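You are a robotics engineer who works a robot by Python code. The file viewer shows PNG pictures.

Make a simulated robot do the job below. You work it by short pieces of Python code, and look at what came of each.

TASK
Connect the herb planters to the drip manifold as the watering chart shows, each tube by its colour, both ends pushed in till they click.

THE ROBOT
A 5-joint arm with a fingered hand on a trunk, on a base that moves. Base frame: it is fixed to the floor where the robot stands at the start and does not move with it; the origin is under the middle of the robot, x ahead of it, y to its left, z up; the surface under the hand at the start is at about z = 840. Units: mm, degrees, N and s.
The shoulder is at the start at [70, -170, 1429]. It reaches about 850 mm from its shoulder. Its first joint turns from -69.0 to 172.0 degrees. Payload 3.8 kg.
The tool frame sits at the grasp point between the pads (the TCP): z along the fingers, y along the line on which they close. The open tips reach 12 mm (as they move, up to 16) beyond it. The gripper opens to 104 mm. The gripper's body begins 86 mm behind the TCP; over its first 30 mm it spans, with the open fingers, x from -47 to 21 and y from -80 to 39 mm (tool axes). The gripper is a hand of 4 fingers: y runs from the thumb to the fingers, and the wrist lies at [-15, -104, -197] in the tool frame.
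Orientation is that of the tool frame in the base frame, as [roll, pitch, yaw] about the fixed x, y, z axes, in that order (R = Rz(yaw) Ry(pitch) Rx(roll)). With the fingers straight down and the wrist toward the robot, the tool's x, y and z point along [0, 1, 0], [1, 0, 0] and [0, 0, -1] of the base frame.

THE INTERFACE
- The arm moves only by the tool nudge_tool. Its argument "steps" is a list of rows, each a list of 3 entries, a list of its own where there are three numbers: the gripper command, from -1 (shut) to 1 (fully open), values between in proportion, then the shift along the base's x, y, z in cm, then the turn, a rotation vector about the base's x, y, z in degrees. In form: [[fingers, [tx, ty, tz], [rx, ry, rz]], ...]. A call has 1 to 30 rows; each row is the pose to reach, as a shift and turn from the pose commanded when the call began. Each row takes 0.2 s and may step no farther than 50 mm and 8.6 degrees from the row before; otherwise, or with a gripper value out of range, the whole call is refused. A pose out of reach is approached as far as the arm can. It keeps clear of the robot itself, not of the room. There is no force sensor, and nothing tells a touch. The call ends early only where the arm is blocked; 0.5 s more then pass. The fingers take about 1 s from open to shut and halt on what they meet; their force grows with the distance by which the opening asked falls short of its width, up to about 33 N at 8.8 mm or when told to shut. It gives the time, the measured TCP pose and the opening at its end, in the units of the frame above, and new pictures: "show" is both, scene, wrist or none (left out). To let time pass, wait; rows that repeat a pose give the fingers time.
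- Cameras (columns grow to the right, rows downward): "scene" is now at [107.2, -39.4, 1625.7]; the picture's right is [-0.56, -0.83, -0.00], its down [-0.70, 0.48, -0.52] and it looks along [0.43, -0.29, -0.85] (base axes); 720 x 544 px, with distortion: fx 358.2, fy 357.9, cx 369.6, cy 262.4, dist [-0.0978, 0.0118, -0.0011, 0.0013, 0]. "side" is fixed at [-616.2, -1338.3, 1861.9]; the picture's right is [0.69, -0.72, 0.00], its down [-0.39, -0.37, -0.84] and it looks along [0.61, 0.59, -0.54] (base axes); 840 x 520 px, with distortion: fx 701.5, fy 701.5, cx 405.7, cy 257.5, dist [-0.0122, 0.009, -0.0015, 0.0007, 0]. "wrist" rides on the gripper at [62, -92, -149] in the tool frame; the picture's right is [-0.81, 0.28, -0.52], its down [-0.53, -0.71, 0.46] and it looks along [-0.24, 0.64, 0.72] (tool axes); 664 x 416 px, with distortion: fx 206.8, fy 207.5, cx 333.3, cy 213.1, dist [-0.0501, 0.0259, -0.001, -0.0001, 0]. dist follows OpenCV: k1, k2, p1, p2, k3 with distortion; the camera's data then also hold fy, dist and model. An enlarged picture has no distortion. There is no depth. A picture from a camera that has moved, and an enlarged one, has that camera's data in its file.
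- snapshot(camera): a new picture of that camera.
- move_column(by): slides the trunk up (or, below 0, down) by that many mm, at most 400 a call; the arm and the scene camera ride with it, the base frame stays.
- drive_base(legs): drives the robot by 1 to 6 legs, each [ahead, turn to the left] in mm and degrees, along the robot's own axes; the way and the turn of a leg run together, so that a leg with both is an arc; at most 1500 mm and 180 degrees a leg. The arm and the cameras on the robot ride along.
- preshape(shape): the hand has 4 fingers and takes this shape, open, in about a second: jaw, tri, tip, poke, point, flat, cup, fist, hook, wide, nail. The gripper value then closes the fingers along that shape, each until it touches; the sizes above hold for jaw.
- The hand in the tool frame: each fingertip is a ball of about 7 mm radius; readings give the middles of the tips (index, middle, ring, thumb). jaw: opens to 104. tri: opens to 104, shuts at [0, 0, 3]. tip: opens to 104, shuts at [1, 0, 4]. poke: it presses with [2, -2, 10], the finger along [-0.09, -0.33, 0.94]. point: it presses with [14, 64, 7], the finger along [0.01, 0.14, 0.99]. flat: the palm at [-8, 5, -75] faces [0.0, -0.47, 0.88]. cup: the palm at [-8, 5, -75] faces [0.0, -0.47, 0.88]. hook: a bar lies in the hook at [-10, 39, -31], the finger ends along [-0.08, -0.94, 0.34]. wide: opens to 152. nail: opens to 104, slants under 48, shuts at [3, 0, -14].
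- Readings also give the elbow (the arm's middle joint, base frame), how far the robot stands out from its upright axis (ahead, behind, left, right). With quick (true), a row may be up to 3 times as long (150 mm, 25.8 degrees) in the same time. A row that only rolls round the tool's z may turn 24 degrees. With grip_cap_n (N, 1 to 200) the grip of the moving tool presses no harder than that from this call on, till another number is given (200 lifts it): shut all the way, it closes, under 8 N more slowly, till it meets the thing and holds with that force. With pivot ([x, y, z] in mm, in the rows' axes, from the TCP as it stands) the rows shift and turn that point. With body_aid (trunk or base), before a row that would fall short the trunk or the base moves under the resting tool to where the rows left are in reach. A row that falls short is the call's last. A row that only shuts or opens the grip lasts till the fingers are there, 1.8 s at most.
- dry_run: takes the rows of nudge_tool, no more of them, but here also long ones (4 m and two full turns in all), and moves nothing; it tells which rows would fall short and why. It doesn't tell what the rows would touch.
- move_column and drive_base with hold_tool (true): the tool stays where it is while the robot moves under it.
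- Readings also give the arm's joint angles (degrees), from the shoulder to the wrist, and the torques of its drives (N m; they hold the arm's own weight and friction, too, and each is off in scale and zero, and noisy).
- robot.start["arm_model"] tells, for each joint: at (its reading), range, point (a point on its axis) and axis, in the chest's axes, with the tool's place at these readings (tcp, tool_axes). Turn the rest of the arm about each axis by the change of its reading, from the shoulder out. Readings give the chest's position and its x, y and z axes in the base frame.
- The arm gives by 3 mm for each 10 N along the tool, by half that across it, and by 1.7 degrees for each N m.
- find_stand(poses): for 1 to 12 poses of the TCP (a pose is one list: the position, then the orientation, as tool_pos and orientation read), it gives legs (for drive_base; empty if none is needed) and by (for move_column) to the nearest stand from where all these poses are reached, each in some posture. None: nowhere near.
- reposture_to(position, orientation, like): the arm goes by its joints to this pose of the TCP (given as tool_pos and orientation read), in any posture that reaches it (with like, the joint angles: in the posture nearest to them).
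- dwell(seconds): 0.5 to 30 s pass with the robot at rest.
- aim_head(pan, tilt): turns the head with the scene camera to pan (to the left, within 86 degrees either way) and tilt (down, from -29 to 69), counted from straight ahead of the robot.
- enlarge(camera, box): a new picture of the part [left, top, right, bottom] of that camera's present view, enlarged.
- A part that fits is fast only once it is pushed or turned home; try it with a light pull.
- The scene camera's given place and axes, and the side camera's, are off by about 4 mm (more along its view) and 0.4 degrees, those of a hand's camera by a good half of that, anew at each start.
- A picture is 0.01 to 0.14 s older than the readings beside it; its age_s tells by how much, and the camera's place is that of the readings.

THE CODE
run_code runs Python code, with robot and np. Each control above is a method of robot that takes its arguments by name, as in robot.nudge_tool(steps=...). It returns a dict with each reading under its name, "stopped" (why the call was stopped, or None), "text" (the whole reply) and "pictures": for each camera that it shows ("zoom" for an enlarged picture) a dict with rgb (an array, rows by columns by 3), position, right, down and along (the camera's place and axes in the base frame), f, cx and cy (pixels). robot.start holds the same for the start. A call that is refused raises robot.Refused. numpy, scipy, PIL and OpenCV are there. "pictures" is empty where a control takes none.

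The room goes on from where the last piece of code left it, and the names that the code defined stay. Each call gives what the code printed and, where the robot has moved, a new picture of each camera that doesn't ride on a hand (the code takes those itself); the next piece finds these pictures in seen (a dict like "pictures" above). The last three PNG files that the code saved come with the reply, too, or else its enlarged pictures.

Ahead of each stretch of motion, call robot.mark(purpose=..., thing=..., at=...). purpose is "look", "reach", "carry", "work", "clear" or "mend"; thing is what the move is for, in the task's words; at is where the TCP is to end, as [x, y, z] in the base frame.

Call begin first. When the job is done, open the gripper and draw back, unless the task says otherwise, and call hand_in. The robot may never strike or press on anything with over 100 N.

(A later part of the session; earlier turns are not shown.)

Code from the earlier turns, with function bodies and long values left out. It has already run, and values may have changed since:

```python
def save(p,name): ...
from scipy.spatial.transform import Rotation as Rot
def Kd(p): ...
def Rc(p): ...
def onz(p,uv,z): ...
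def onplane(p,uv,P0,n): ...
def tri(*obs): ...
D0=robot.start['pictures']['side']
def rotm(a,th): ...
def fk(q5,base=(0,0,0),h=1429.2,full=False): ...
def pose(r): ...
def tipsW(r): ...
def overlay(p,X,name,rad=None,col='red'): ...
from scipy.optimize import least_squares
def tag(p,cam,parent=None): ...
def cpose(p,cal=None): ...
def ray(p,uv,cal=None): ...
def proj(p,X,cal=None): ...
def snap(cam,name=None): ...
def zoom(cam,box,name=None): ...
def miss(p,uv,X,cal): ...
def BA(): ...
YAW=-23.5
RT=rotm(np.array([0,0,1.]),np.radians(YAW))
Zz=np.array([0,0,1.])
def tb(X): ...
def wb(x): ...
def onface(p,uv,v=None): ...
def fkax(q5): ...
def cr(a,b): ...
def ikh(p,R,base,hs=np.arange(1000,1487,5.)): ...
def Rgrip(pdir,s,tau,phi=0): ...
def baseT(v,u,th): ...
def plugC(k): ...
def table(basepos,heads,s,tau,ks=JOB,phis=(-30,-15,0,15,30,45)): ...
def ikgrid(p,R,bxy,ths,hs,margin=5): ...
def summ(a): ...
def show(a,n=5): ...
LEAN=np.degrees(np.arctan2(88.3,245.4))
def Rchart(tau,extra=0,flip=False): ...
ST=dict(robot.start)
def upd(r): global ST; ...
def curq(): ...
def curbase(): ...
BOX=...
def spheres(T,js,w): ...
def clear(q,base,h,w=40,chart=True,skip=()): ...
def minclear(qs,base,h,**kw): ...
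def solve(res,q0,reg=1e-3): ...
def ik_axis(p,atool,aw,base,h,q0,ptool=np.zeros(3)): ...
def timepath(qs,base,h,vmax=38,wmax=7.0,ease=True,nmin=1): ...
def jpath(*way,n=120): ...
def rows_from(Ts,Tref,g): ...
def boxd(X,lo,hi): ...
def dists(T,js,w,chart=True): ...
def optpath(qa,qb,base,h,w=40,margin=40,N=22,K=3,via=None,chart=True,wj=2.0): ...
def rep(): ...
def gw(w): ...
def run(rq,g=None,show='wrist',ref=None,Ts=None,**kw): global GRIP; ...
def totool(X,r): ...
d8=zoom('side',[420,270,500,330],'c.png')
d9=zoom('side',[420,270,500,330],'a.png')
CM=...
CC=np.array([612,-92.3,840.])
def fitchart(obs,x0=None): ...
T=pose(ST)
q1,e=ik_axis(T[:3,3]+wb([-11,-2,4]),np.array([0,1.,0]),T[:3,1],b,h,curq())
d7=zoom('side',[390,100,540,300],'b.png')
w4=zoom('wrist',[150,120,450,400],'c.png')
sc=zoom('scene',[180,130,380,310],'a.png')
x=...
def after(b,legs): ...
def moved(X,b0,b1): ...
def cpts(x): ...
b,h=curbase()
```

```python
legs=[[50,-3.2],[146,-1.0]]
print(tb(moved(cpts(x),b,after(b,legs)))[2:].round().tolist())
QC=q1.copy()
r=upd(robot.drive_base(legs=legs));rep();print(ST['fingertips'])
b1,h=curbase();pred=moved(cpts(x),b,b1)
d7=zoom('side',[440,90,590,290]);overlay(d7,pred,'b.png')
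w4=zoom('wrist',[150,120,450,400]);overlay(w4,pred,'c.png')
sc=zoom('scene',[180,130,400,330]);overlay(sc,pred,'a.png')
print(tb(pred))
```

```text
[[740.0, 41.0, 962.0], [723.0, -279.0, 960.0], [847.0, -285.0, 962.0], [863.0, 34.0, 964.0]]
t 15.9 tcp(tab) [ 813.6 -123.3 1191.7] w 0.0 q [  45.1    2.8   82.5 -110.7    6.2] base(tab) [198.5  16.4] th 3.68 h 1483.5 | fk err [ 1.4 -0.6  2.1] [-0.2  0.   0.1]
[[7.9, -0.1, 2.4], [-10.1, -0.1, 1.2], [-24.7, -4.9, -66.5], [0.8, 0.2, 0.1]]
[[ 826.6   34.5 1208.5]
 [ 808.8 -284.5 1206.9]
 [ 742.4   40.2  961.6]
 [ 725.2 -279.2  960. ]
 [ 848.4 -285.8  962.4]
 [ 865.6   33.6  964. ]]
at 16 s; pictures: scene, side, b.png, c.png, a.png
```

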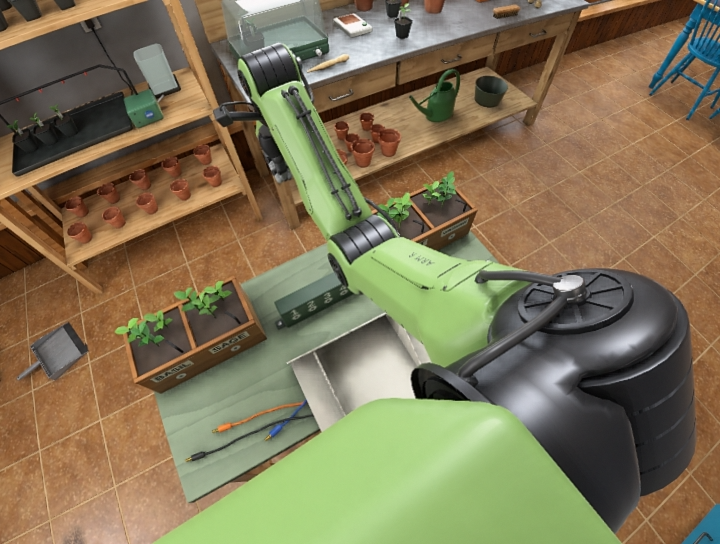

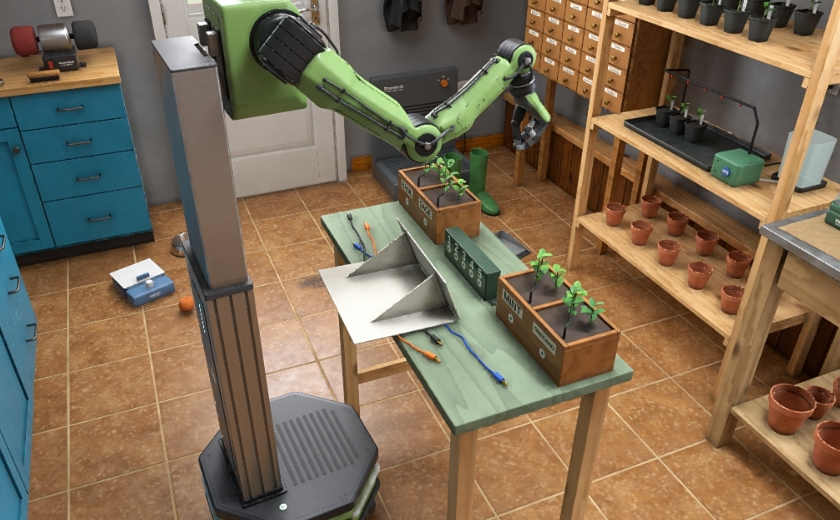

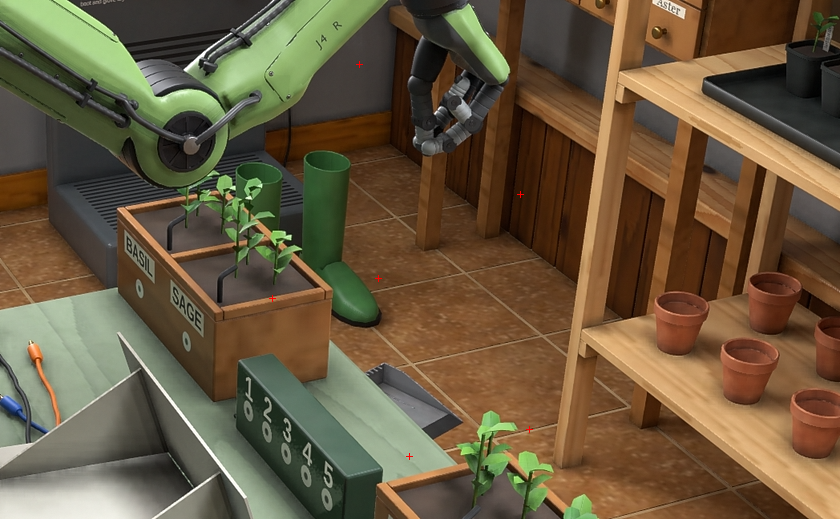

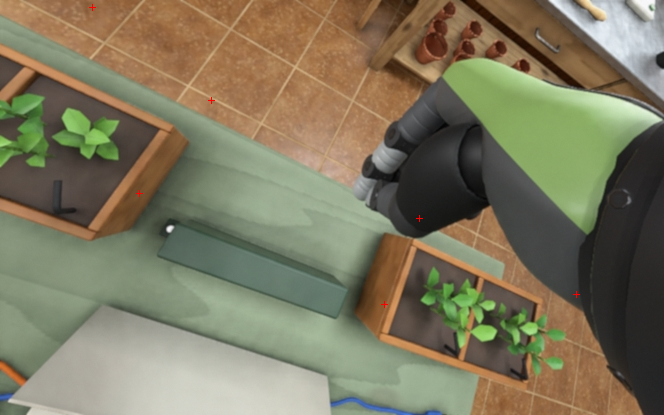

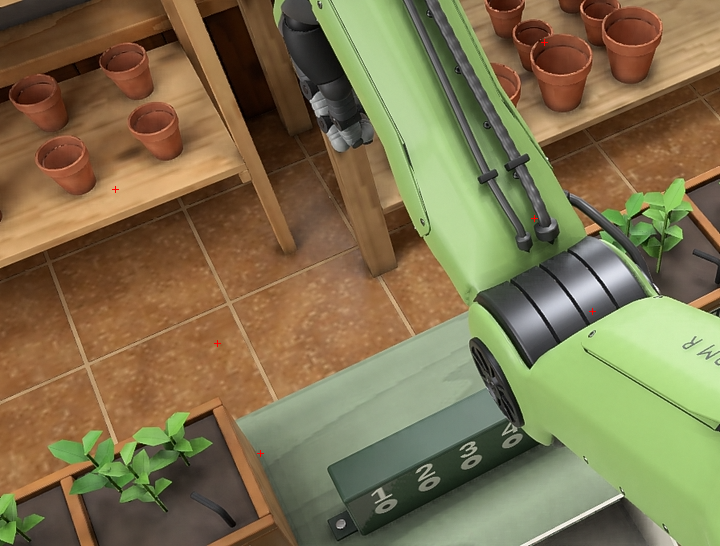

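```python
print(ST['text'])
d7=zoom('side',[310,205,490,365],'a.png')
w4=zoom('wrist',[0,230,330,416],'b.png')
sc=zoom('scene',[170,270,450,500],'c.png')
W3=snap('wrist');S3=snap('scene')
```

```text
time_s: 15.9
tool_pos: [697.0, -437.5, 1191.7]
orientation: [-160.0, 0.0, 62.2]
width: 0.0
shape: tri
fingertips: [[7.9, -0.1, 2.4], [-10.1, -0.1, 1.2], [-24.7, -4.9, -66.5], [0.8, 0.2, 0.1]]
joint angles: [45.1, 2.8, 0.0, 82.5, 0.0, -110.7, 6.2]
joint torques: [13.88, 0.79, 0.02, 3.7, 0.04, 0.42, 0.05]
elbow: [435.0, -348.8, 1265.3]
trunk travel left (down, up): [-936.0, 4.0]
robot x, y, heading: [185.9, -63.2, -19.8]
stands out: [677.0, 272.0, 309.0, 309.0]
chest position: [188.6, -64.1, 1483.5]
chest axes: [[0.9408, -0.339, -0.002], [0.339, 0.9408, 0.0], [0.0018, -0.0007, 1.0]]
head pan, tilt: [-34.2, 58.4]
at 16 s; pictures: a.png, b.png, c.png
```

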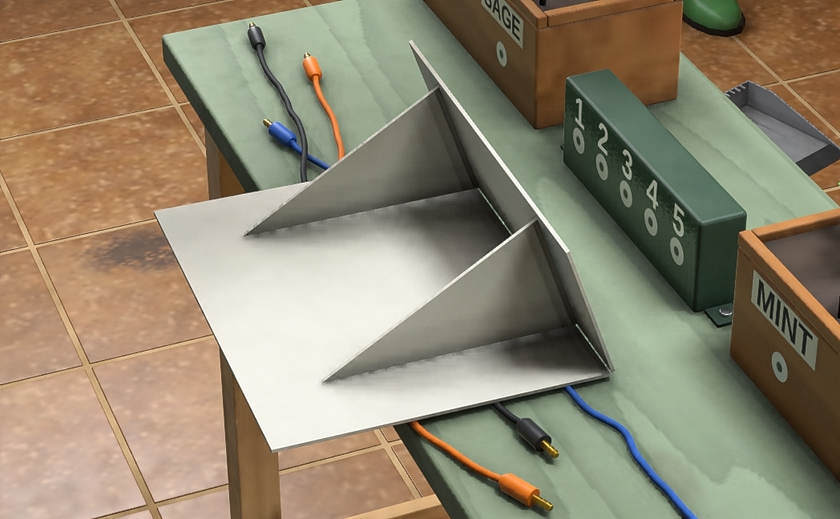

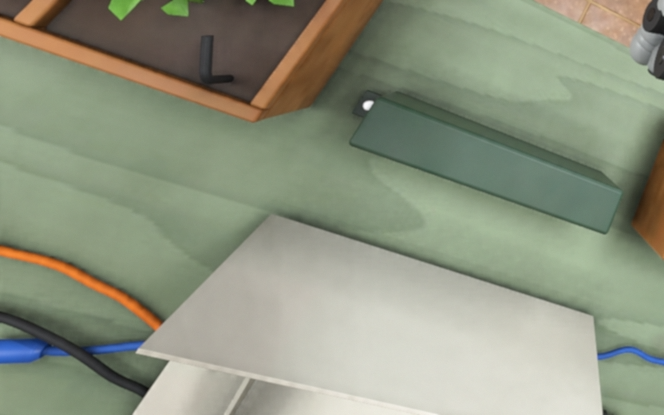

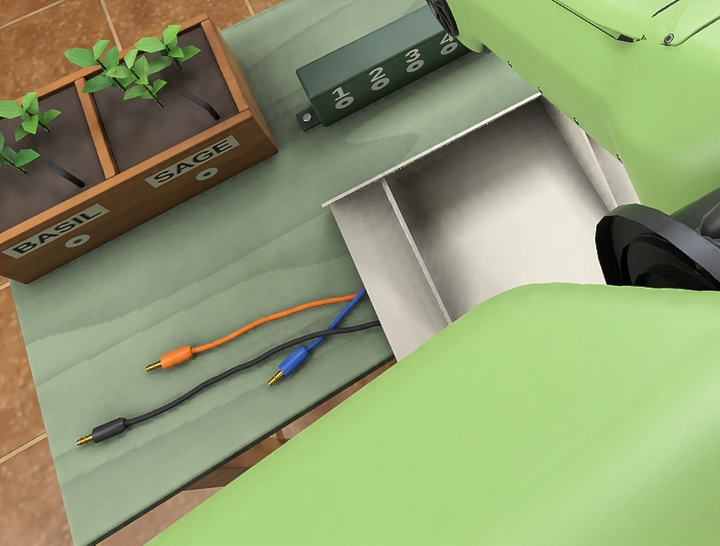

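```python
CM0=dict(CM)
xf=fitchart([('TL',d7,(154,212)),('TR',d7,(274,450)),('BR',d7,(610,376)),('KR',d7,(570,250)),('KL',d7,(411,41)),('KL',sc,(324,205)),('KL',w4,(138,351)),('BL',w4,(273,214)),('BR',w4,(593,317))],np.array([-50,0,60,0,-110,0.]))
print('KL tri',tb(tri((d7,(411,41)),(sc,(324,205)),(w4,(138,351)))[0]),tri((d7,(411,41)),(sc,(324,205)),(w4,(138,351)))[1])
print('rib',tb(tri((d7,(438,88)),(sc,(384,180)),(w4,(248,379)))[0]))
# planter rim height, manifold
print('plL rim FR',tb(tri((sc,(250,112)),(w4,(258,110)),(d7,(543,17)))[0]),tri((sc,(250,112)),(w4,(258,110)),(d7,(543,17)))[1])
print('man top FL',tb(tri((sc,(310,99)),(w4,(351,143)),(d7,(567,79)))[0]))
for k,uv in {'o1':(579,141),'o2':(601,167),'o3':(626,194),'o4':(651,222),'o5':(677,252)}.items():print(k,onface(d7,uv))
for k,uv in {'o1':(344,102),'o2':(379,85),'o3':(415,66),'o4':(450,46),'basil':(77,242),'sage':(206,175)}.items():print(k,onface(sc,uv))
for k,o in {'o1':((d7,(579,141)),(sc,(344,102))),'o2':((d7,(601,167)),(sc,(379,85))),'o3':((d7,(626,194)),(sc,(415,66))),'sage':((d7,(502,53)),(sc,(206,175)))}.items():print(k,tb(tri(*o)[0]),tri(*o)[1])
for k,uv in {'cab a':(36,420),'cab b':(34,470),'cab c':(30,515)}.items(): print(k,tb(onz(D0,uv,0)),tb(onz(D0,uv,100)))
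d10=zoom('side',[0,0,200,520],'a.png')
```

```text
shift [-35.9 -38.7  68. ] rot(v,u,z) [  -1.1 -108.5   -1.7] rms 1.81
  TL [337.4  36.  856.7]
  TR [ 328.8 -283.3  852.7]
  BL [598.1  28.9 850.9]
  BR [ 589.3 -290.8  847.4]
  KR [ 549.8 -290.9  964.3]
  KL [558.6  28.7 967.8]
KL tri [558.6  27.8 969.3] [0.4, 1.4, 1.6]
rib [554.1 -32.  960.6]
plL rim FR [690.1  56.  949. ] [2.4, 2.2, 0.6]
man top FL [684.9  -3.  921.9]
o1 [682.1 -34.7 880.1]
o2 [682.1 -76.3 878.9]
o3 [ 682.1 -121.7  879.8]
o4 [ 682.1 -165.4  879.9]
o5 [ 682.1 -209.3  879.1]
o1 [682.1 -33.4 883.1]
o2 [682.1 -75.7 880.3]
o3 [ 682.1 -121.   880.9]
o4 [ 682.1 -166.5  885.1]
basil [682.1 260.1 880.9]
sage [682.1 125.5 880.5]
o1 [683.3 -33.4 879.4] [0.5, 0.5]
o2 [682.6 -75.8 878.6] [0.3, 0.3]
o3 [ 682.6 -121.2  879.5] [0.2, 0.2]
sage [682.9 125.6 880. ] [0.5, 0.5]
cab a [-587.8  753.4   -0. ] [-557.9  633.9  100. ]
cab b [-587.   501.7    0. ] [-557.1  395.7  100. ]
cab c [-592.8  308.6    0. ] [-562.6  213.   100. ]
at 16 s; pictures: a.png
```

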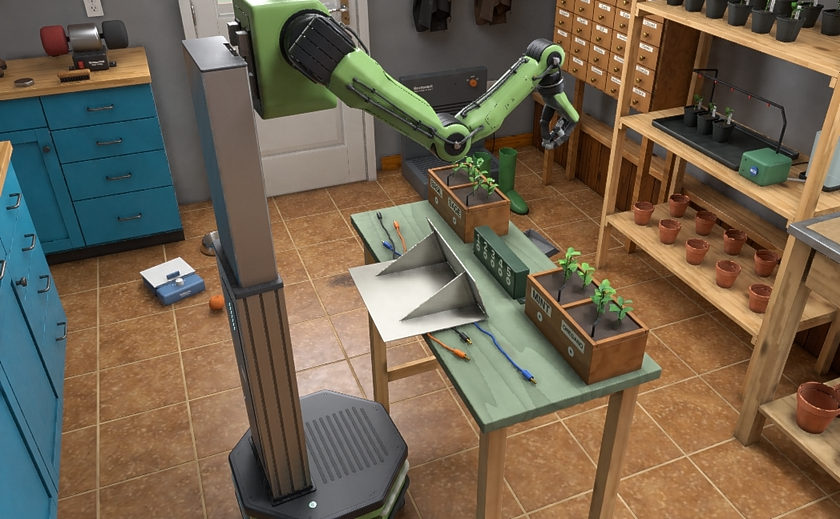

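```python
DEP=42.
a=np.radians(LEAN);nL=np.array([np.cos(a),0,-np.sin(a)]);zL=np.array([-np.sin(a),0,-np.cos(a)])
TREL=np.array([88.2,0,247.4])+1.5*nL+DEP*zL;print(TREL)
def chartpose(vb,ub,zb,rho,yaw=0,roll=0):
    Rm=rotm(Zz,np.radians(yaw))@rotm(np.array([1.,0,0]),np.radians(roll))@rotm(np.array([0,1.,0]),np.radians(-rho))
    return wb(np.array([vb,ub,zb])+Rm@TREL),wb(Rm@nL),wb(Rm@zL)
Rf=Rot.from_rotvec(np.radians(xf[3:])).as_matrix();print(Rot.from_matrix(Rf).as_euler('yxz',degrees=True))
Bf=CC+xf[:3]+Rf@(np.array([550.6,-92.3,840])-CC);print('foot',Bf,'grip',Bf+Rf@TREL,Rf@nL,Rf@zL)
b,h=curbase();b2=after(b,[[-128,-1.9]]);print(tb([b2[0],b2[1],0]),b2[2]-YAW)
Y=np.array([0,1.,0])
def tau_of(q,base,h,zw):
    T=fk(q,base,h);return np.degrees(np.arcsin(np.cross(zw,T[:3,2])@T[:3,1]))
q=np.array([-20,0,50,90,0.])
G0=wb(Bf+Rf@TREL);n0=wb(Rf@nL);z0=wb(Rf@zL)
for hh in (1300,1330):
  for back in (75,0):
    q,e=ik_axis(G0-z0*back,Y,n0,b2,hh,q);print(hh,back,q,e.round(2),tau_of(q,b2,hh,z0).round(1))
for hh,L in ((1320,[(594,846,104),(590,841,97),(572,840,88),(552,840,78),(546,840,70),(546,840,62)]),(1485,[(546,840,78),(546,840,70),(546,840,50),(546,840,30),(546,840,10),(546,840,0),(544,940,0),(600,945,2),(735,945,6)]),(1385,[(735,842,6),(735,840,3)])):
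    for vb,zb,rho in L:
        p,n,z=chartpose(vb,-127,zb,rho)
        q,e=ik_axis(p,Y,n,b2,hh,q);print(hh,(vb,zb,rho),tb(p),q,e.round(2),tau_of(q,b2,hh,z).round(1))
```

```text
[ 75.4   0.  207.4]
[-108.5    0.6   -1.6]
foot [ 595.6 -130.8  849.8] grip [ 375.1 -124.8  855.3] [ 0. -0.  1.] [ 1. -0. -0.]
[70.7 10.3  0. ] 1.7843042910147595
1300 75 [-36.3  -3.4  69.8  92.3  -2.5] 0.0 -0.1
1300 0 [-28.3  -2.1  69.7  84.4  -1.5] 0.0 1.5
1330 75 [-30.5  -2.7  57.4  98.9  -2. ] 0.0 0.8
1330 0 [-22.9  -1.7  57.2  91.5  -1.1] 0.0 2.1
1320 (594, 846, 104) [ 374.5 -127.   869. ] [-30.8  -1.8  73.5  78.5  -1.8] 0.0 -0.1
1320 (590, 841, 97) [ 375.  -127.   890.6] [-38.2  -2.6  88.8  63.6  -2.5] 0.0 -0.9
1320 (572, 840, 88) [ 367.4 -127.   922.6] [-47.4  -6.2 106.6  46.2  -6.2] 0.0 -4.8
1320 (552, 840, 78) [ 364.8 -127.   956.9] [-53.2 -22.  119.7  33.2 -24.3] 7.26 -22.2
1320 (546, 840, 70) [ 376.9 -127.   981.8] [-54.3  11.4 134.4   8.4  15.4] 0.0 13.6
1320 (546, 840, 62) [ 398.3 -127.  1003.9] [-49.6  16.8 143.  -11.6  22.9] 3.87 16.1
1485 (546, 840, 78) [ 358.8 -127.   956.9] [-37.5  -1.7  81.   51.7  -0.9] 0.0 0.8
1485 (546, 840, 70) [ 376.9 -127.   981.8] [-41.8  -2.1  97.4  31.6  -1.2] 0.0 0.6
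1485 (546, 840, 50) [ 435.6 -127.  1031. ] [-37.   -1.7 123.3 -19.1  -0. ] 0.0 1.5
1485 (546, 840, 30) [ 507.6 -127.  1057.3] [-13.1  -0.4 126.3 -66.    2. ] 0.0 1.8
1485 (546, 840, 10) [ 584.2 -127.  1057.3] [ 13.    0.  105.2 -91.    2.2] 0.0 0.9
1485 (546, 840, 0) [ 621.4 -127.  1047.4] [ 24.9   0.1  87.  -94.7   2. ] 0.0 0.5
1485 (544, 940, 0) [ 619.4 -127.  1147.4] [  31.7    0.1   97.5 -112.     1.9] 0.0 0.5
1485 (600, 945, 2) [ 668.1 -127.  1154.9] [  38.3    0.3   86.6 -105.6    1.8] 0.0 0.4
1485 (735, 945, 6) [ 788.3 -127.  1159.1] [ 58.9   0.5  45.2 -80.9   1.6] 0.0 0.3
1385 (735, 842, 6) [ 788.3 -127.  1056.1] [ 58.7   0.5  44.9 -80.4   1.6] 0.0 0.3
1385 (735, 840, 3) [ 799.4 -127.  1051. ] [ 68.1   0.5  24.6 -72.5   1.5] 0.0 0.3
at 16 s; pictures: none, as the robot has not moved
```

```python
def ik_planar(p,n,base,h,q0,q2,q7):
    def full(x): return np.array([x[0],q2,x[1],x[2],q7])
    def res(x):
        T=fk(full(x),base,h);d=tb(T[:3,3]-p);e=tb(np.cross(T[:3,1],n))
        return np.array([d[0],d[2],200*e[1]])
    s=least_squares(res,np.array(q0)[[0,2,3]],bounds=([-65,12,-114],[169,143,114]));return full(s.x),np.linalg.norm(s.fun)
def go(rq,g=None,**kw):
    """rows relative to the last commanded joints"""
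    global QC
    b,h=curbase();r=run(rq,g,ref=fk(QC,b,h),**kw);QC=np.array(rq[-1],float);print(' q-QC',curq()-QC);return r
robot.mark(purpose='mend',thing='watering chart',at=G0.round().tolist())
r=upd(robot.drive_base(legs=[[-128,-2.0]]));rep()
r=upd(robot.preshape(shape='jaw'));GRIP=1.;rep();print(curq()-QC)
b,h=curbase()
qpre,e=ik_planar(G0-z0*72,n0,b,1325,[-30,0,60,95,0],-1.2,-0.8);print(qpre,e,tb(fk(qpre,b,1325)[:3,3]))
BOX['fallen']=([330,-292,845],[600,40,865]);BOX['fallen2']=([450,-292,845],[600,40,972])
way=optpath(QC,qpre,b,h,w=80,margin=50,chart=False);print(minclear(way,b,h,w=80,chart=False))
for q in way[::12]:print(q,tb(fk(q,b,h)[:3,3]))
rq=timepath(way,b,h);print(len(rq))
print(robot.dry_run(steps=rows_from([fk(q,b,h) for q in rq],fk(QC,b,h),1))['text'])
```

```text
t 18.2 tcp(tab) [ 677.1 -150.3 1194.5] w 0.0 q [  45.     2.8   82.6 -110.7    6.3] base(tab) [64.7 10.2] th 1.65 h 1484.2 | fk err [-1.7 -0.3 -0.4] [ 0.   0.2 -0.1]
t 19.1 tcp(tab) [ 678.7 -152.  1193.6] w 97.7 q [  45.     2.8   82.6 -110.6    6.3] base(tab) [67.2  9.9] th 1.67 h 1482.6 | fk err [ 0.1  0.6 -1.1] [-0.1 -0.  -0. ]
[ 0.1  0.1  0.2 -0.2  0.2]
[-31.   -1.2  60.1  96.7  -0.8] 3.1412245990680225e-13 [ 303.1 -131.3  856.9]
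{'table': (159, 10), 'plR': (229, 7), 'plL': (254, 7), 'man': (200, 10), 'plantsR': (185, 11), 'plantsL': (226, 7), 'fallen': (98, 10), 'fallen2': (49, 10)}
[  44.9    2.7   82.4 -110.4    6.1] [ 678.3 -150.7 1190.3]
[ 30.5   2.5  98.8 -98.2   5.8] [ 663.6 -146.9 1155.9]
[ 15.9   2.3 111.8 -82.7   5.5] [ 637.9 -143.3 1134.2]
[  1.2   2.2 119.3 -62.5   5.2] [ 607.  -140.1 1116.9]
[-12.5   2.1 121.2 -38.3   4.7] [ 571.2 -137.  1101. ]
[-23.9   1.7 118.3 -12.5   4. ] [ 529.1 -134.6 1087.2]
[-31.9   1.1 111.9  12.6   3.2] [ 483.2 -133.4 1076.1]
[-35.8   0.3 102.5  35.8   2.2] [ 438.  -133.  1064.3]
[-36.3  -0.4  90.1  57.4   1.2] [ 394.4 -132.7 1047.9]
[-34.1  -0.9  75.2  78.    0.1] [ 349.3 -132.  1028.4]
24
would fall short: row 21, 22, 23, 24 (row 21: the arm would meet the robot's body; short by 19.0 mm and 3.0 degrees; no clear posture reaches the last pose from here; it does with the base -300.0 mm ahead and 0.0 to the left and the trunk moved by -150.0; with body_aid the robot looks for a place from which the rows are in reach)
fingertips at the last pose, as now bent (base frame): [[231.0, -238.0, 1076.0], [225.0, -254.0, 1077.0], [215.0, -268.0, 1078.0], [225.0, -241.0, 958.0]]
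at 21 s; pictures: scene, side
```

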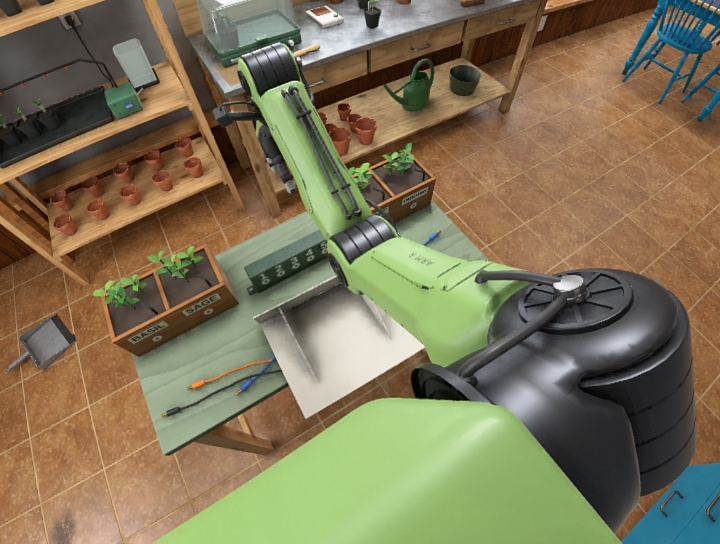

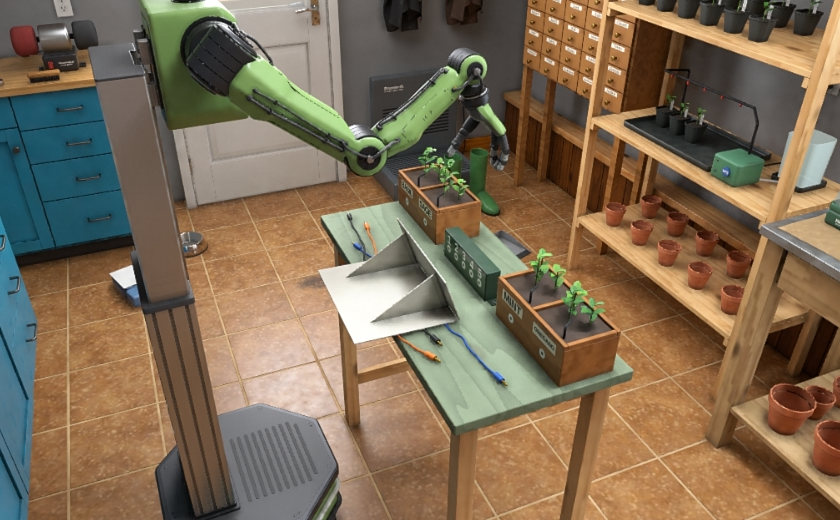

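```python
def probe(qs,verbose=False):
    b,h=curbase()
    t=robot.dry_run(steps=rows_from([fk(q,b,h) for q in qs],fk(QC,b,h),GRIP))['text'].split('\n')[0]
    return 'ok' if 'every row' in t else t[:(400 if verbose else 130)]
via=[way[30],way[60],way[80]]
for q2 in (-1.2,0,1,2,4):
    for q in ([-31,q2,60,97,0],[-23,q2,58,91,0],[-28,q2,70,84,0],[-40,q2,90,63,0],[-53,q2,118,35,0]):
        print(q,probe(via+[np.array(q,float)]))
```

```text
[-31, -1.2, 60, 97, 0] would fall short: row 4 (row 4: the arm would meet the robot's body; short by 78.0 mm and 13.0 degrees; no clear posture reaches t
[-23, -1.2, 58, 91, 0] would fall short: row 4 (row 4: the arm would meet the robot's body; short by 46.0 mm and 13.0 degrees; no clear posture reaches t
[-28, -1.2, 70, 84, 0] would fall short: row 4 (row 4: the arm would meet the robot's body; short by 38.0 mm and 12.0 degrees; no clear posture reaches t
[-40, -1.2, 90, 63, 0] would fall short: row 4 (row 4: the arm would meet the robot's body; short by 35.0 mm and 5.0 degrees; no clear posture reaches th
[-53, -1.2, 118, 35, 0] would fall short: row 4 (row 4: the arm would meet the robot's body; short by 33.0 mm and 1.0 degrees; no clear posture reaches th
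[-31, 0, 60, 97, 0] ok
[-23, 0, 58, 91, 0] ok
[-28, 0, 70, 84, 0] ok
[-40, 0, 90, 63, 0] ok
[-53, 0, 118, 35, 0] ok
[-31, 1, 60, 97, 0] ok
[-23, 1, 58, 91, 0] ok
[-28, 1, 70, 84, 0] ok
[-40, 1, 90, 63, 0] ok
[-53, 1, 118, 35, 0] ok
[-31, 2, 60, 97, 0] ok
[-23, 2, 58, 91, 0] ok
[-28, 2, 70, 84, 0] ok
[-40, 2, 90, 63, 0] ok
[-53, 2, 118, 35, 0] ok
[-31, 4, 60, 97, 0] would fall short: row 4 (row 4: the arm can't take that pose from this posture; short by 111.0 mm and 19.0 degrees; another postur
[-23, 4, 58, 91, 0] would fall short: row 4 (row 4: the arm can't take that pose from this posture; short by 68.0 mm and 19.0 degrees; another posture
[-28, 4, 70, 84, 0] ok
[-40, 4, 90, 63, 0] ok
[-53, 4, 118, 35, 0] ok
at 25 s; pictures: scene, side
```

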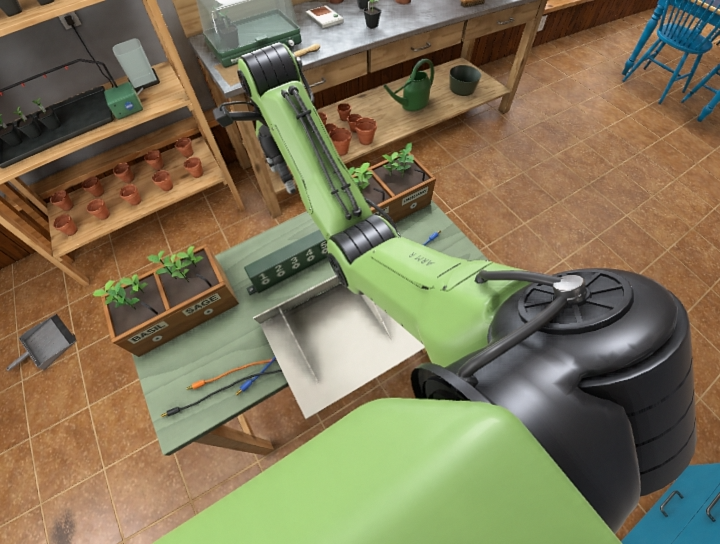

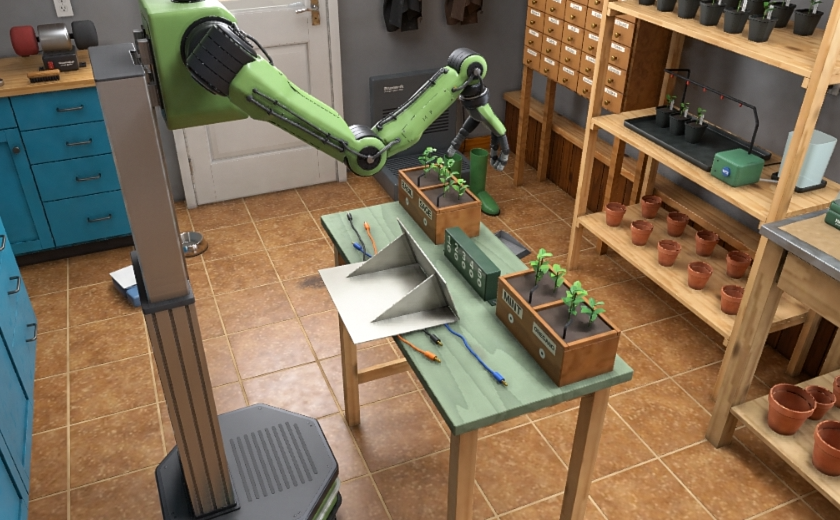

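```python
b,h=curbase()
qpre,e=ik_planar(G0-z0*72,n0,b,1325,[-30,0,60,95,0],0.7,0.4);print(qpre,e,tb(fk(qpre,b,1325)[:3,3]))
way=optpath(QC,qpre,b,h,w=80,margin=50,chart=False);way[:,1]=np.linspace(QC[1],0.7,len(way));print(minclear(way,b,h,w=80,chart=False))
rq=timepath(way,b,h)
r=go(rq,np.linspace(1,gw(56),len(rq)))
r=upd(robot.move_column(by=1325-h));rep();print(ST['fingertips'])
corn=np.array([wb(CC+xf[:3]+Rf@(np.array(CM[k])-CC)) for k in CM])
d7=zoom('side',[250,205,490,385]);overlay(d7,np.r_[corn,tipsW(ST)],'a.png')
W4=snap('wrist');overlay(W4,corn,'b.png')
```

```text
[-31.1   0.7  60.2  96.6   0.4] 2.3300914469022995e-11 [ 303.1 -141.2  856.9]
{'table': (159, 10), 'plR': (230, 7), 'plL': (253, 7), 'man': (201, 7), 'plantsR': (185, 11), 'plantsL': (226, 7), 'fallen': (98, 10), 'fallen2': (49, 10)}
t 32.7 tcp(tab) [ 302.3 -141.4 1017.5] w 54.0 q [-31.6   0.7  61.3  96.1   0.5] base(tab) [66.6 10.1] th 1.66 h 1482.7 | fk err [ 0.3  0.4 -0.1] [-0.1 -0.1  0. ]
 aim err [-0.9  0.1  3. ] [0.1 0.  0. ]
 q-QC [-0.5  0.   1.1 -0.5  0.1]
t 35.2 tcp(tab) [ 302.7 -142.   861.1] w 55.7 q [-31.4   0.7  60.7  96.4   0.5] base(tab) [66.1 11. ] th 1.66 h 1327.2 | fk err [-0.6  2.3 -0.9] [0.  0.1 0. ]
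[[5.9, 34.6, 4.0], [-10.2, 35.6, 3.8], [-26.8, 36.5, 0.5], [0.1, -36.0, 3.4]]
at 35 s; pictures: scene, side, a.png, b.png
```

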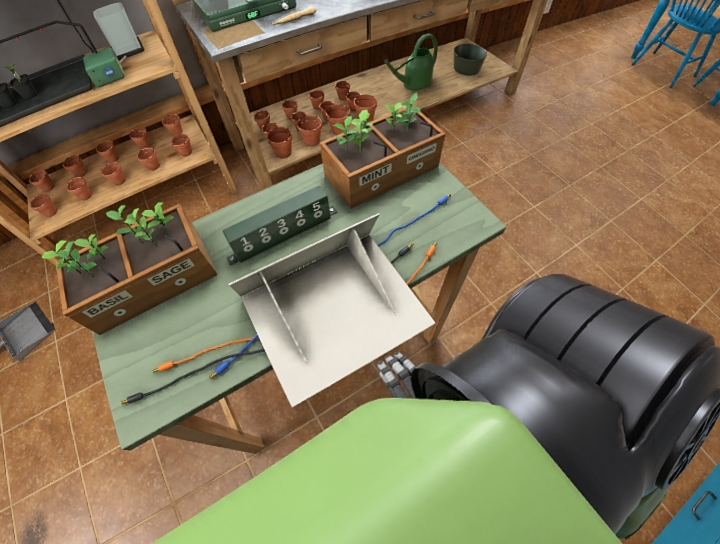

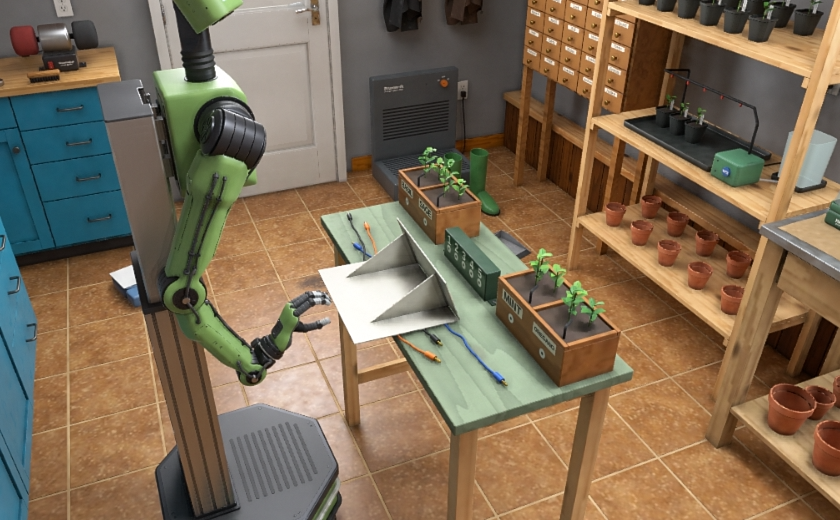

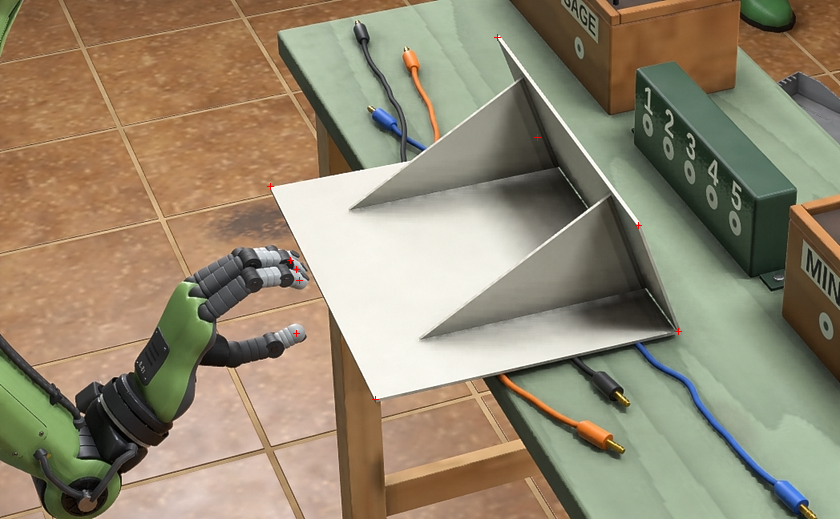

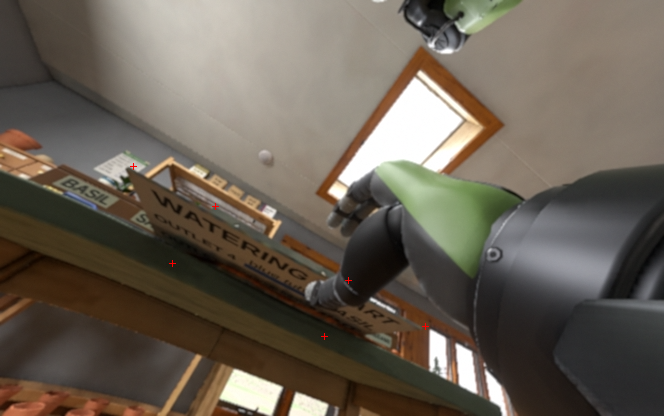

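```python
S4=snap('scene');scM=zoom('scene',[215,180,345,275]);scR=zoom('scene',[315,135,470,290]);scL=zoom('scene',[55,230,270,420])
b,h=curbase()
G1=G0.copy();G1[2]=853
Tc=fk(QC,b,h);print(tb(Tc[:3,3]))
qs=[QC]
for t in np.linspace(0,1,20)[1:]:
    p=Tc[:3,3]*(1-t)+G1*t;p[2]=G1[2]+(Tc[2,3]-G1[2])*(1-t)**2
    q,e=ik_planar(p,n0,b,h,qs[-1],0.7,0.4);qs.append(q)
rq=timepath(qs,b,h,vmax=22);print(len(rq),rq[-1])
r=go(list(rq)+[rq[-1]],list(np.linspace(gw(56),gw(36),len(rq)))+[-1],grip_cap_n=18)
print(ST['fingertips'],ST['joint torques'])
d7=zoom('side',[290,265,380,335]);overlay(d7,tipsW(ST),'a.png')
d8=zoom('side',[250,205,490,385]);overlay(d8,corn,'b.png')
w4=zoom('wrist',[100,130,450,380],'c.png')
```

```text
[ 302.  -140.1  859.1]
6 [-22.6   0.7  57.5  90.8   0.4]
would fall short: row 3, 4, 5, 6, 7 (row 3: the arm would meet the robot's body; short by 18.0 mm and 0.0 degrees; the last pose is in reach with the trunk moved by 50.0 mm; with body_aid the robot looks for a place from which the rows are in reach)
fingertips at the last pose, as now bent (base frame): [[295.0, -274.0, 889.0], [289.0, -290.0, 889.0], [280.0, -303.0, 890.0], [291.0, -279.0, 818.0]]
Traceback (most recent call last):
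  File "code38", line 11, in <module>
    r=go(list(rq)+[rq[-1]],list(np.linspace(gw(56),gw(36),len(rq)))+[-1],grip_cap_n=18)
  File "code35", line 11, in go
    b,h=curbase();r=run(rq,g,ref=fk(QC,b,h),**kw);QC=np.array(rq[-1],float);print(' q-QC',curq()-QC);return r
                    ~~~^^^^^^^^^^^^^^^^^^^^^^^^^^
  File "code23", line 16, in run
    print(d['text']);raise RuntimeError('short')
                     ^^^^^^^^^^^^^^^^^^^^^^^^^^^
RuntimeError: short
at 35 s; pictures: scene, side, 157_zoom.png, 159_zoom.png, 161_zoom.png
```

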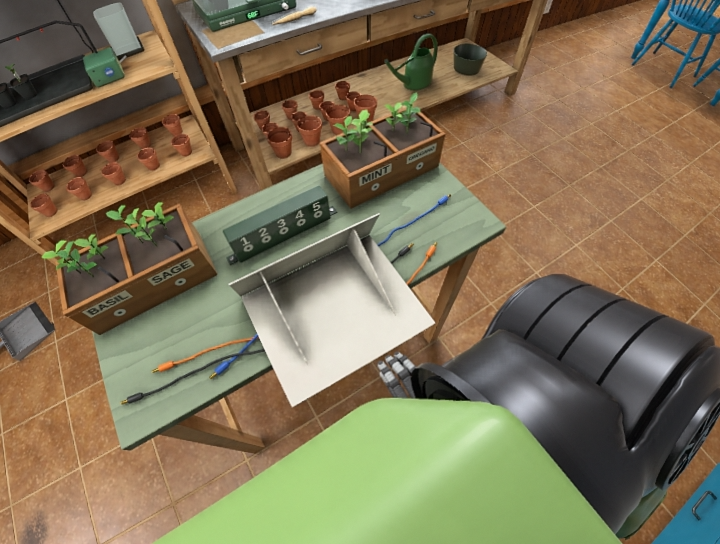

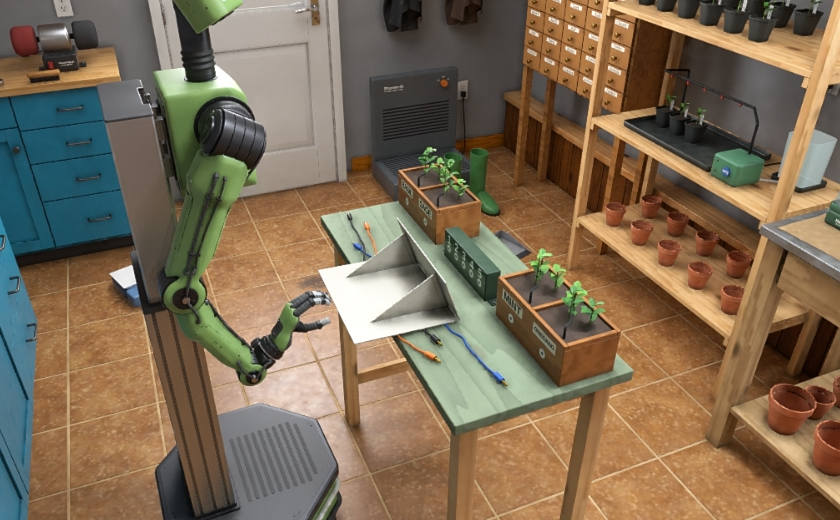

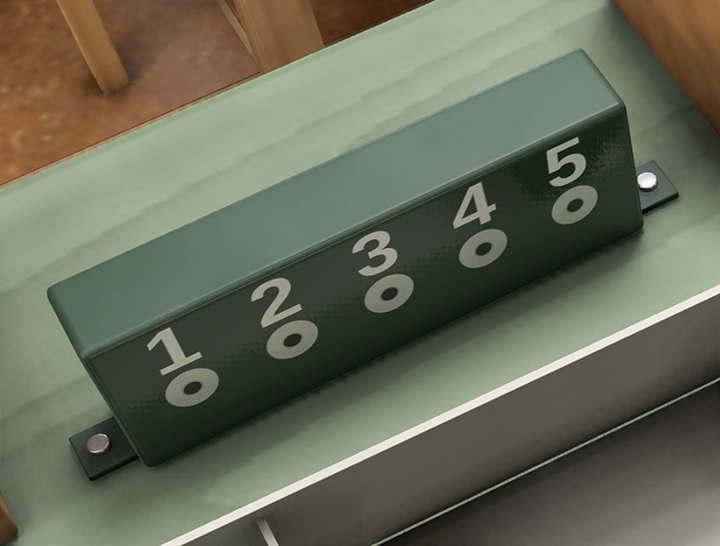

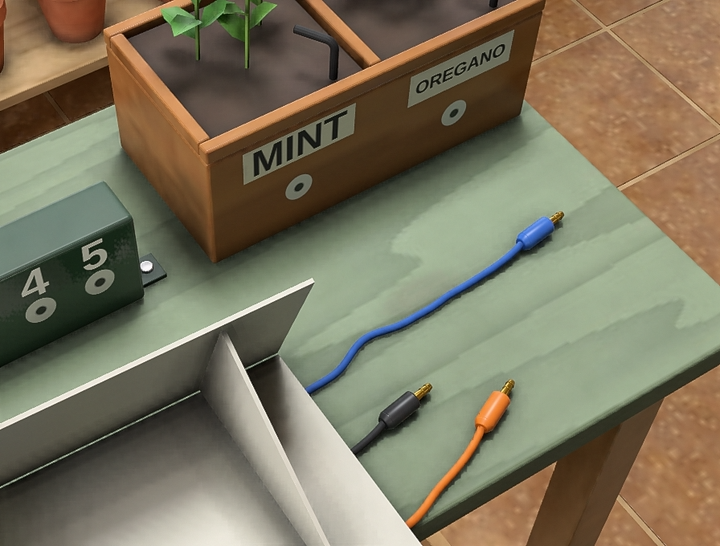

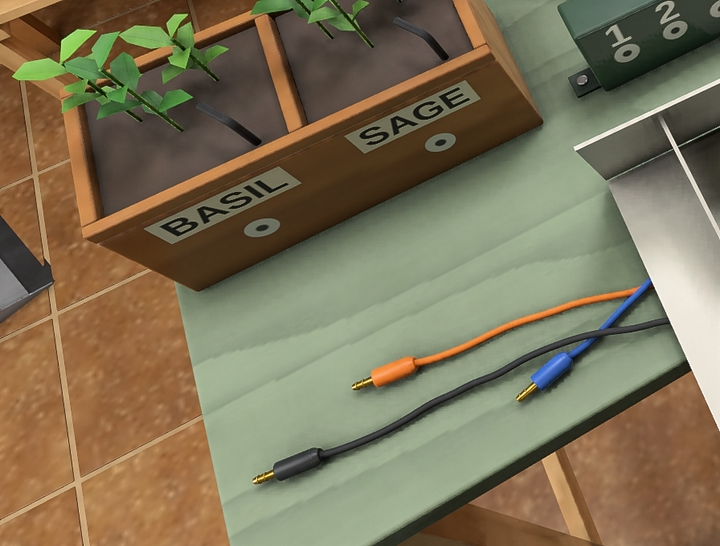

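```python
def slidein(q2,q7):
    qs=[QC]
    for t in np.linspace(0,1,20)[1:]:
        p=Tc[:3,3]*(1-t)+G1*t;p[2]=G1[2]+(Tc[2,3]-G1[2])*(1-t)**2
        s=min(1,t*2.5)
        q,e=ik_planar(p,n0,b,h,qs[-1],QC[1]+(q2-QC[1])*s,QC[4]+(q7-QC[4])*s);qs.append(q)
    return qs
PIV=np.array([(595.6,847.5,108.5),(595,845,104),(591,841,97),(575,840.5,89),(556,840.5,80),(547,840.5,70),(546,840.5,50),(546,840.5,0)])
def pivot(r0,r1,q0,q2,q7,h,n=30):
    qs=[np.array(q0)]
    for i,rho in enumerate(np.linspace(r0,r1,n)[1:]):
        vb=np.interp(rho,PIV[::-1,2],PIV[::-1,0]);zb=np.interp(rho,PIV[::-1,2],PIV[::-1,1])
        p,nn,z=chartpose(vb,-127,zb,rho);s=(i+1)/(n-1)
        q,e=ik_planar(p,nn,b,h,qs[-1],q0[1]+(q2-q0[1])*s,q0[4]+(q7-q0[4])*s);qs.append(q)
        if e>0.5:print('miss',rho,e)
    return qs
for q2 in (1.0,1.3,1.6,2.0,2.5):
    A=slidein(q2,0.4);B=pivot(108.5,80,A[-1],q2,0.4,h)
    T=fk(A[-1],b,h)
    print(q2,tb(T[:3,3]),np.degrees(Rot.from_matrix(RT.T@T[:3,:3]@np.array([np.cross(n0,z0),n0,z0])@RT).as_rotvec()),probe(list(timepath(A,b,h,vmax=22))+list(timepath(B,b,h,vmax=20,wmax=4))),B[-1])
```

```text
1.0 [ 375.1 -140.2  853. ] [-1.3  0.   3.8] would fall short: row 3, 4, 5, 6, 7, 8 (row 3: the arm would meet the robot's body; short by 17.0 mm and 0.0 degrees; another post [-51.9   1.  119.3  29.7   0.4]
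1.3 [ 375.1 -142.   853. ] [-1.5  0.   4. ] would fall short: row 3, 4, 5, 6, 7 (row 3: the arm would meet the robot's body; short by 15.0 mm and 0.0 degrees; another posture [-51.9   1.3 119.3  29.7   0.4]
1.6 [ 375.1 -143.9  853. ] [-1.8  0.   4.1] ok [-51.9   1.6 119.4  29.7   0.4]
2.0 [ 375.1 -146.3  853. ] [-2.2  0.   4.2] ok [-51.9   2.  119.4  29.6   0.4]
2.5 [ 375.1 -149.3  853. ] [-2.6  0.1  4.4] ok [-51.9   2.5 119.4  29.6   0.4]
at 35 s; pictures: scene, side
```

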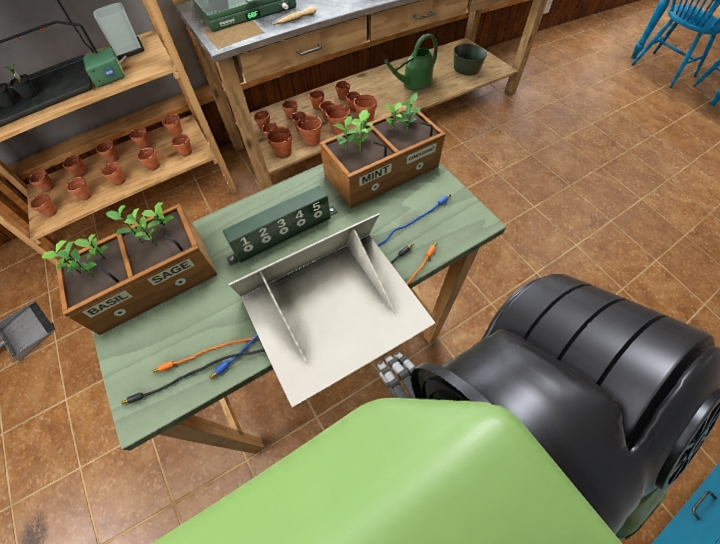

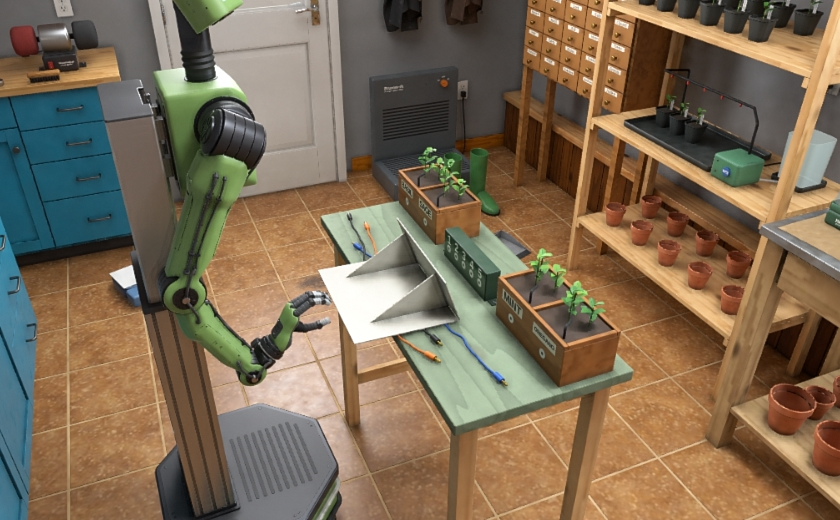

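```python
A=slidein(2.0,0.4);rq=timepath(A,b,h,vmax=22)
r=go(list(rq)+[rq[-1]],list(np.linspace(gw(56),gw(36),len(rq)))+[-1],grip_cap_n=18)
print(ST['fingertips'],ST['joint torques'])
d7=zoom('side',[290,265,380,335]);overlay(d7,tipsW(ST),'a.png')
d8=zoom('side',[250,205,490,385]);overlay(d8,corn,'b.png')
w4=zoom('wrist',[100,130,450,380],'c.png')
```

```text
t 38.4 tcp(tab) [ 378.  -146.9  854.5] w 0.8 q [-22.8   2.   58.1  90.4   0.6] base(tab) [66.3 10.7] th 1.66 h 1327.2 | fk err [-1.9  1.5 -0.4] [-0.  -0.1 -0. ]
 aim err [ 2.4 -1.8  1.5] [0.2 0.  0.1]
 q-QC [-0.2  0.   0.5 -0.3  0.2]
[[7.0, 4.2, 3.8], [-11.3, 3.9, 2.8], [-28.3, 2.8, 1.6], [0.4, -9.4, 3.3]] [-0.63, 0.73, 0.04, 2.07, 0.05, 1.06, 0.15]
at 39 s; pictures: scene, side, a.png, b.png, c.png
```

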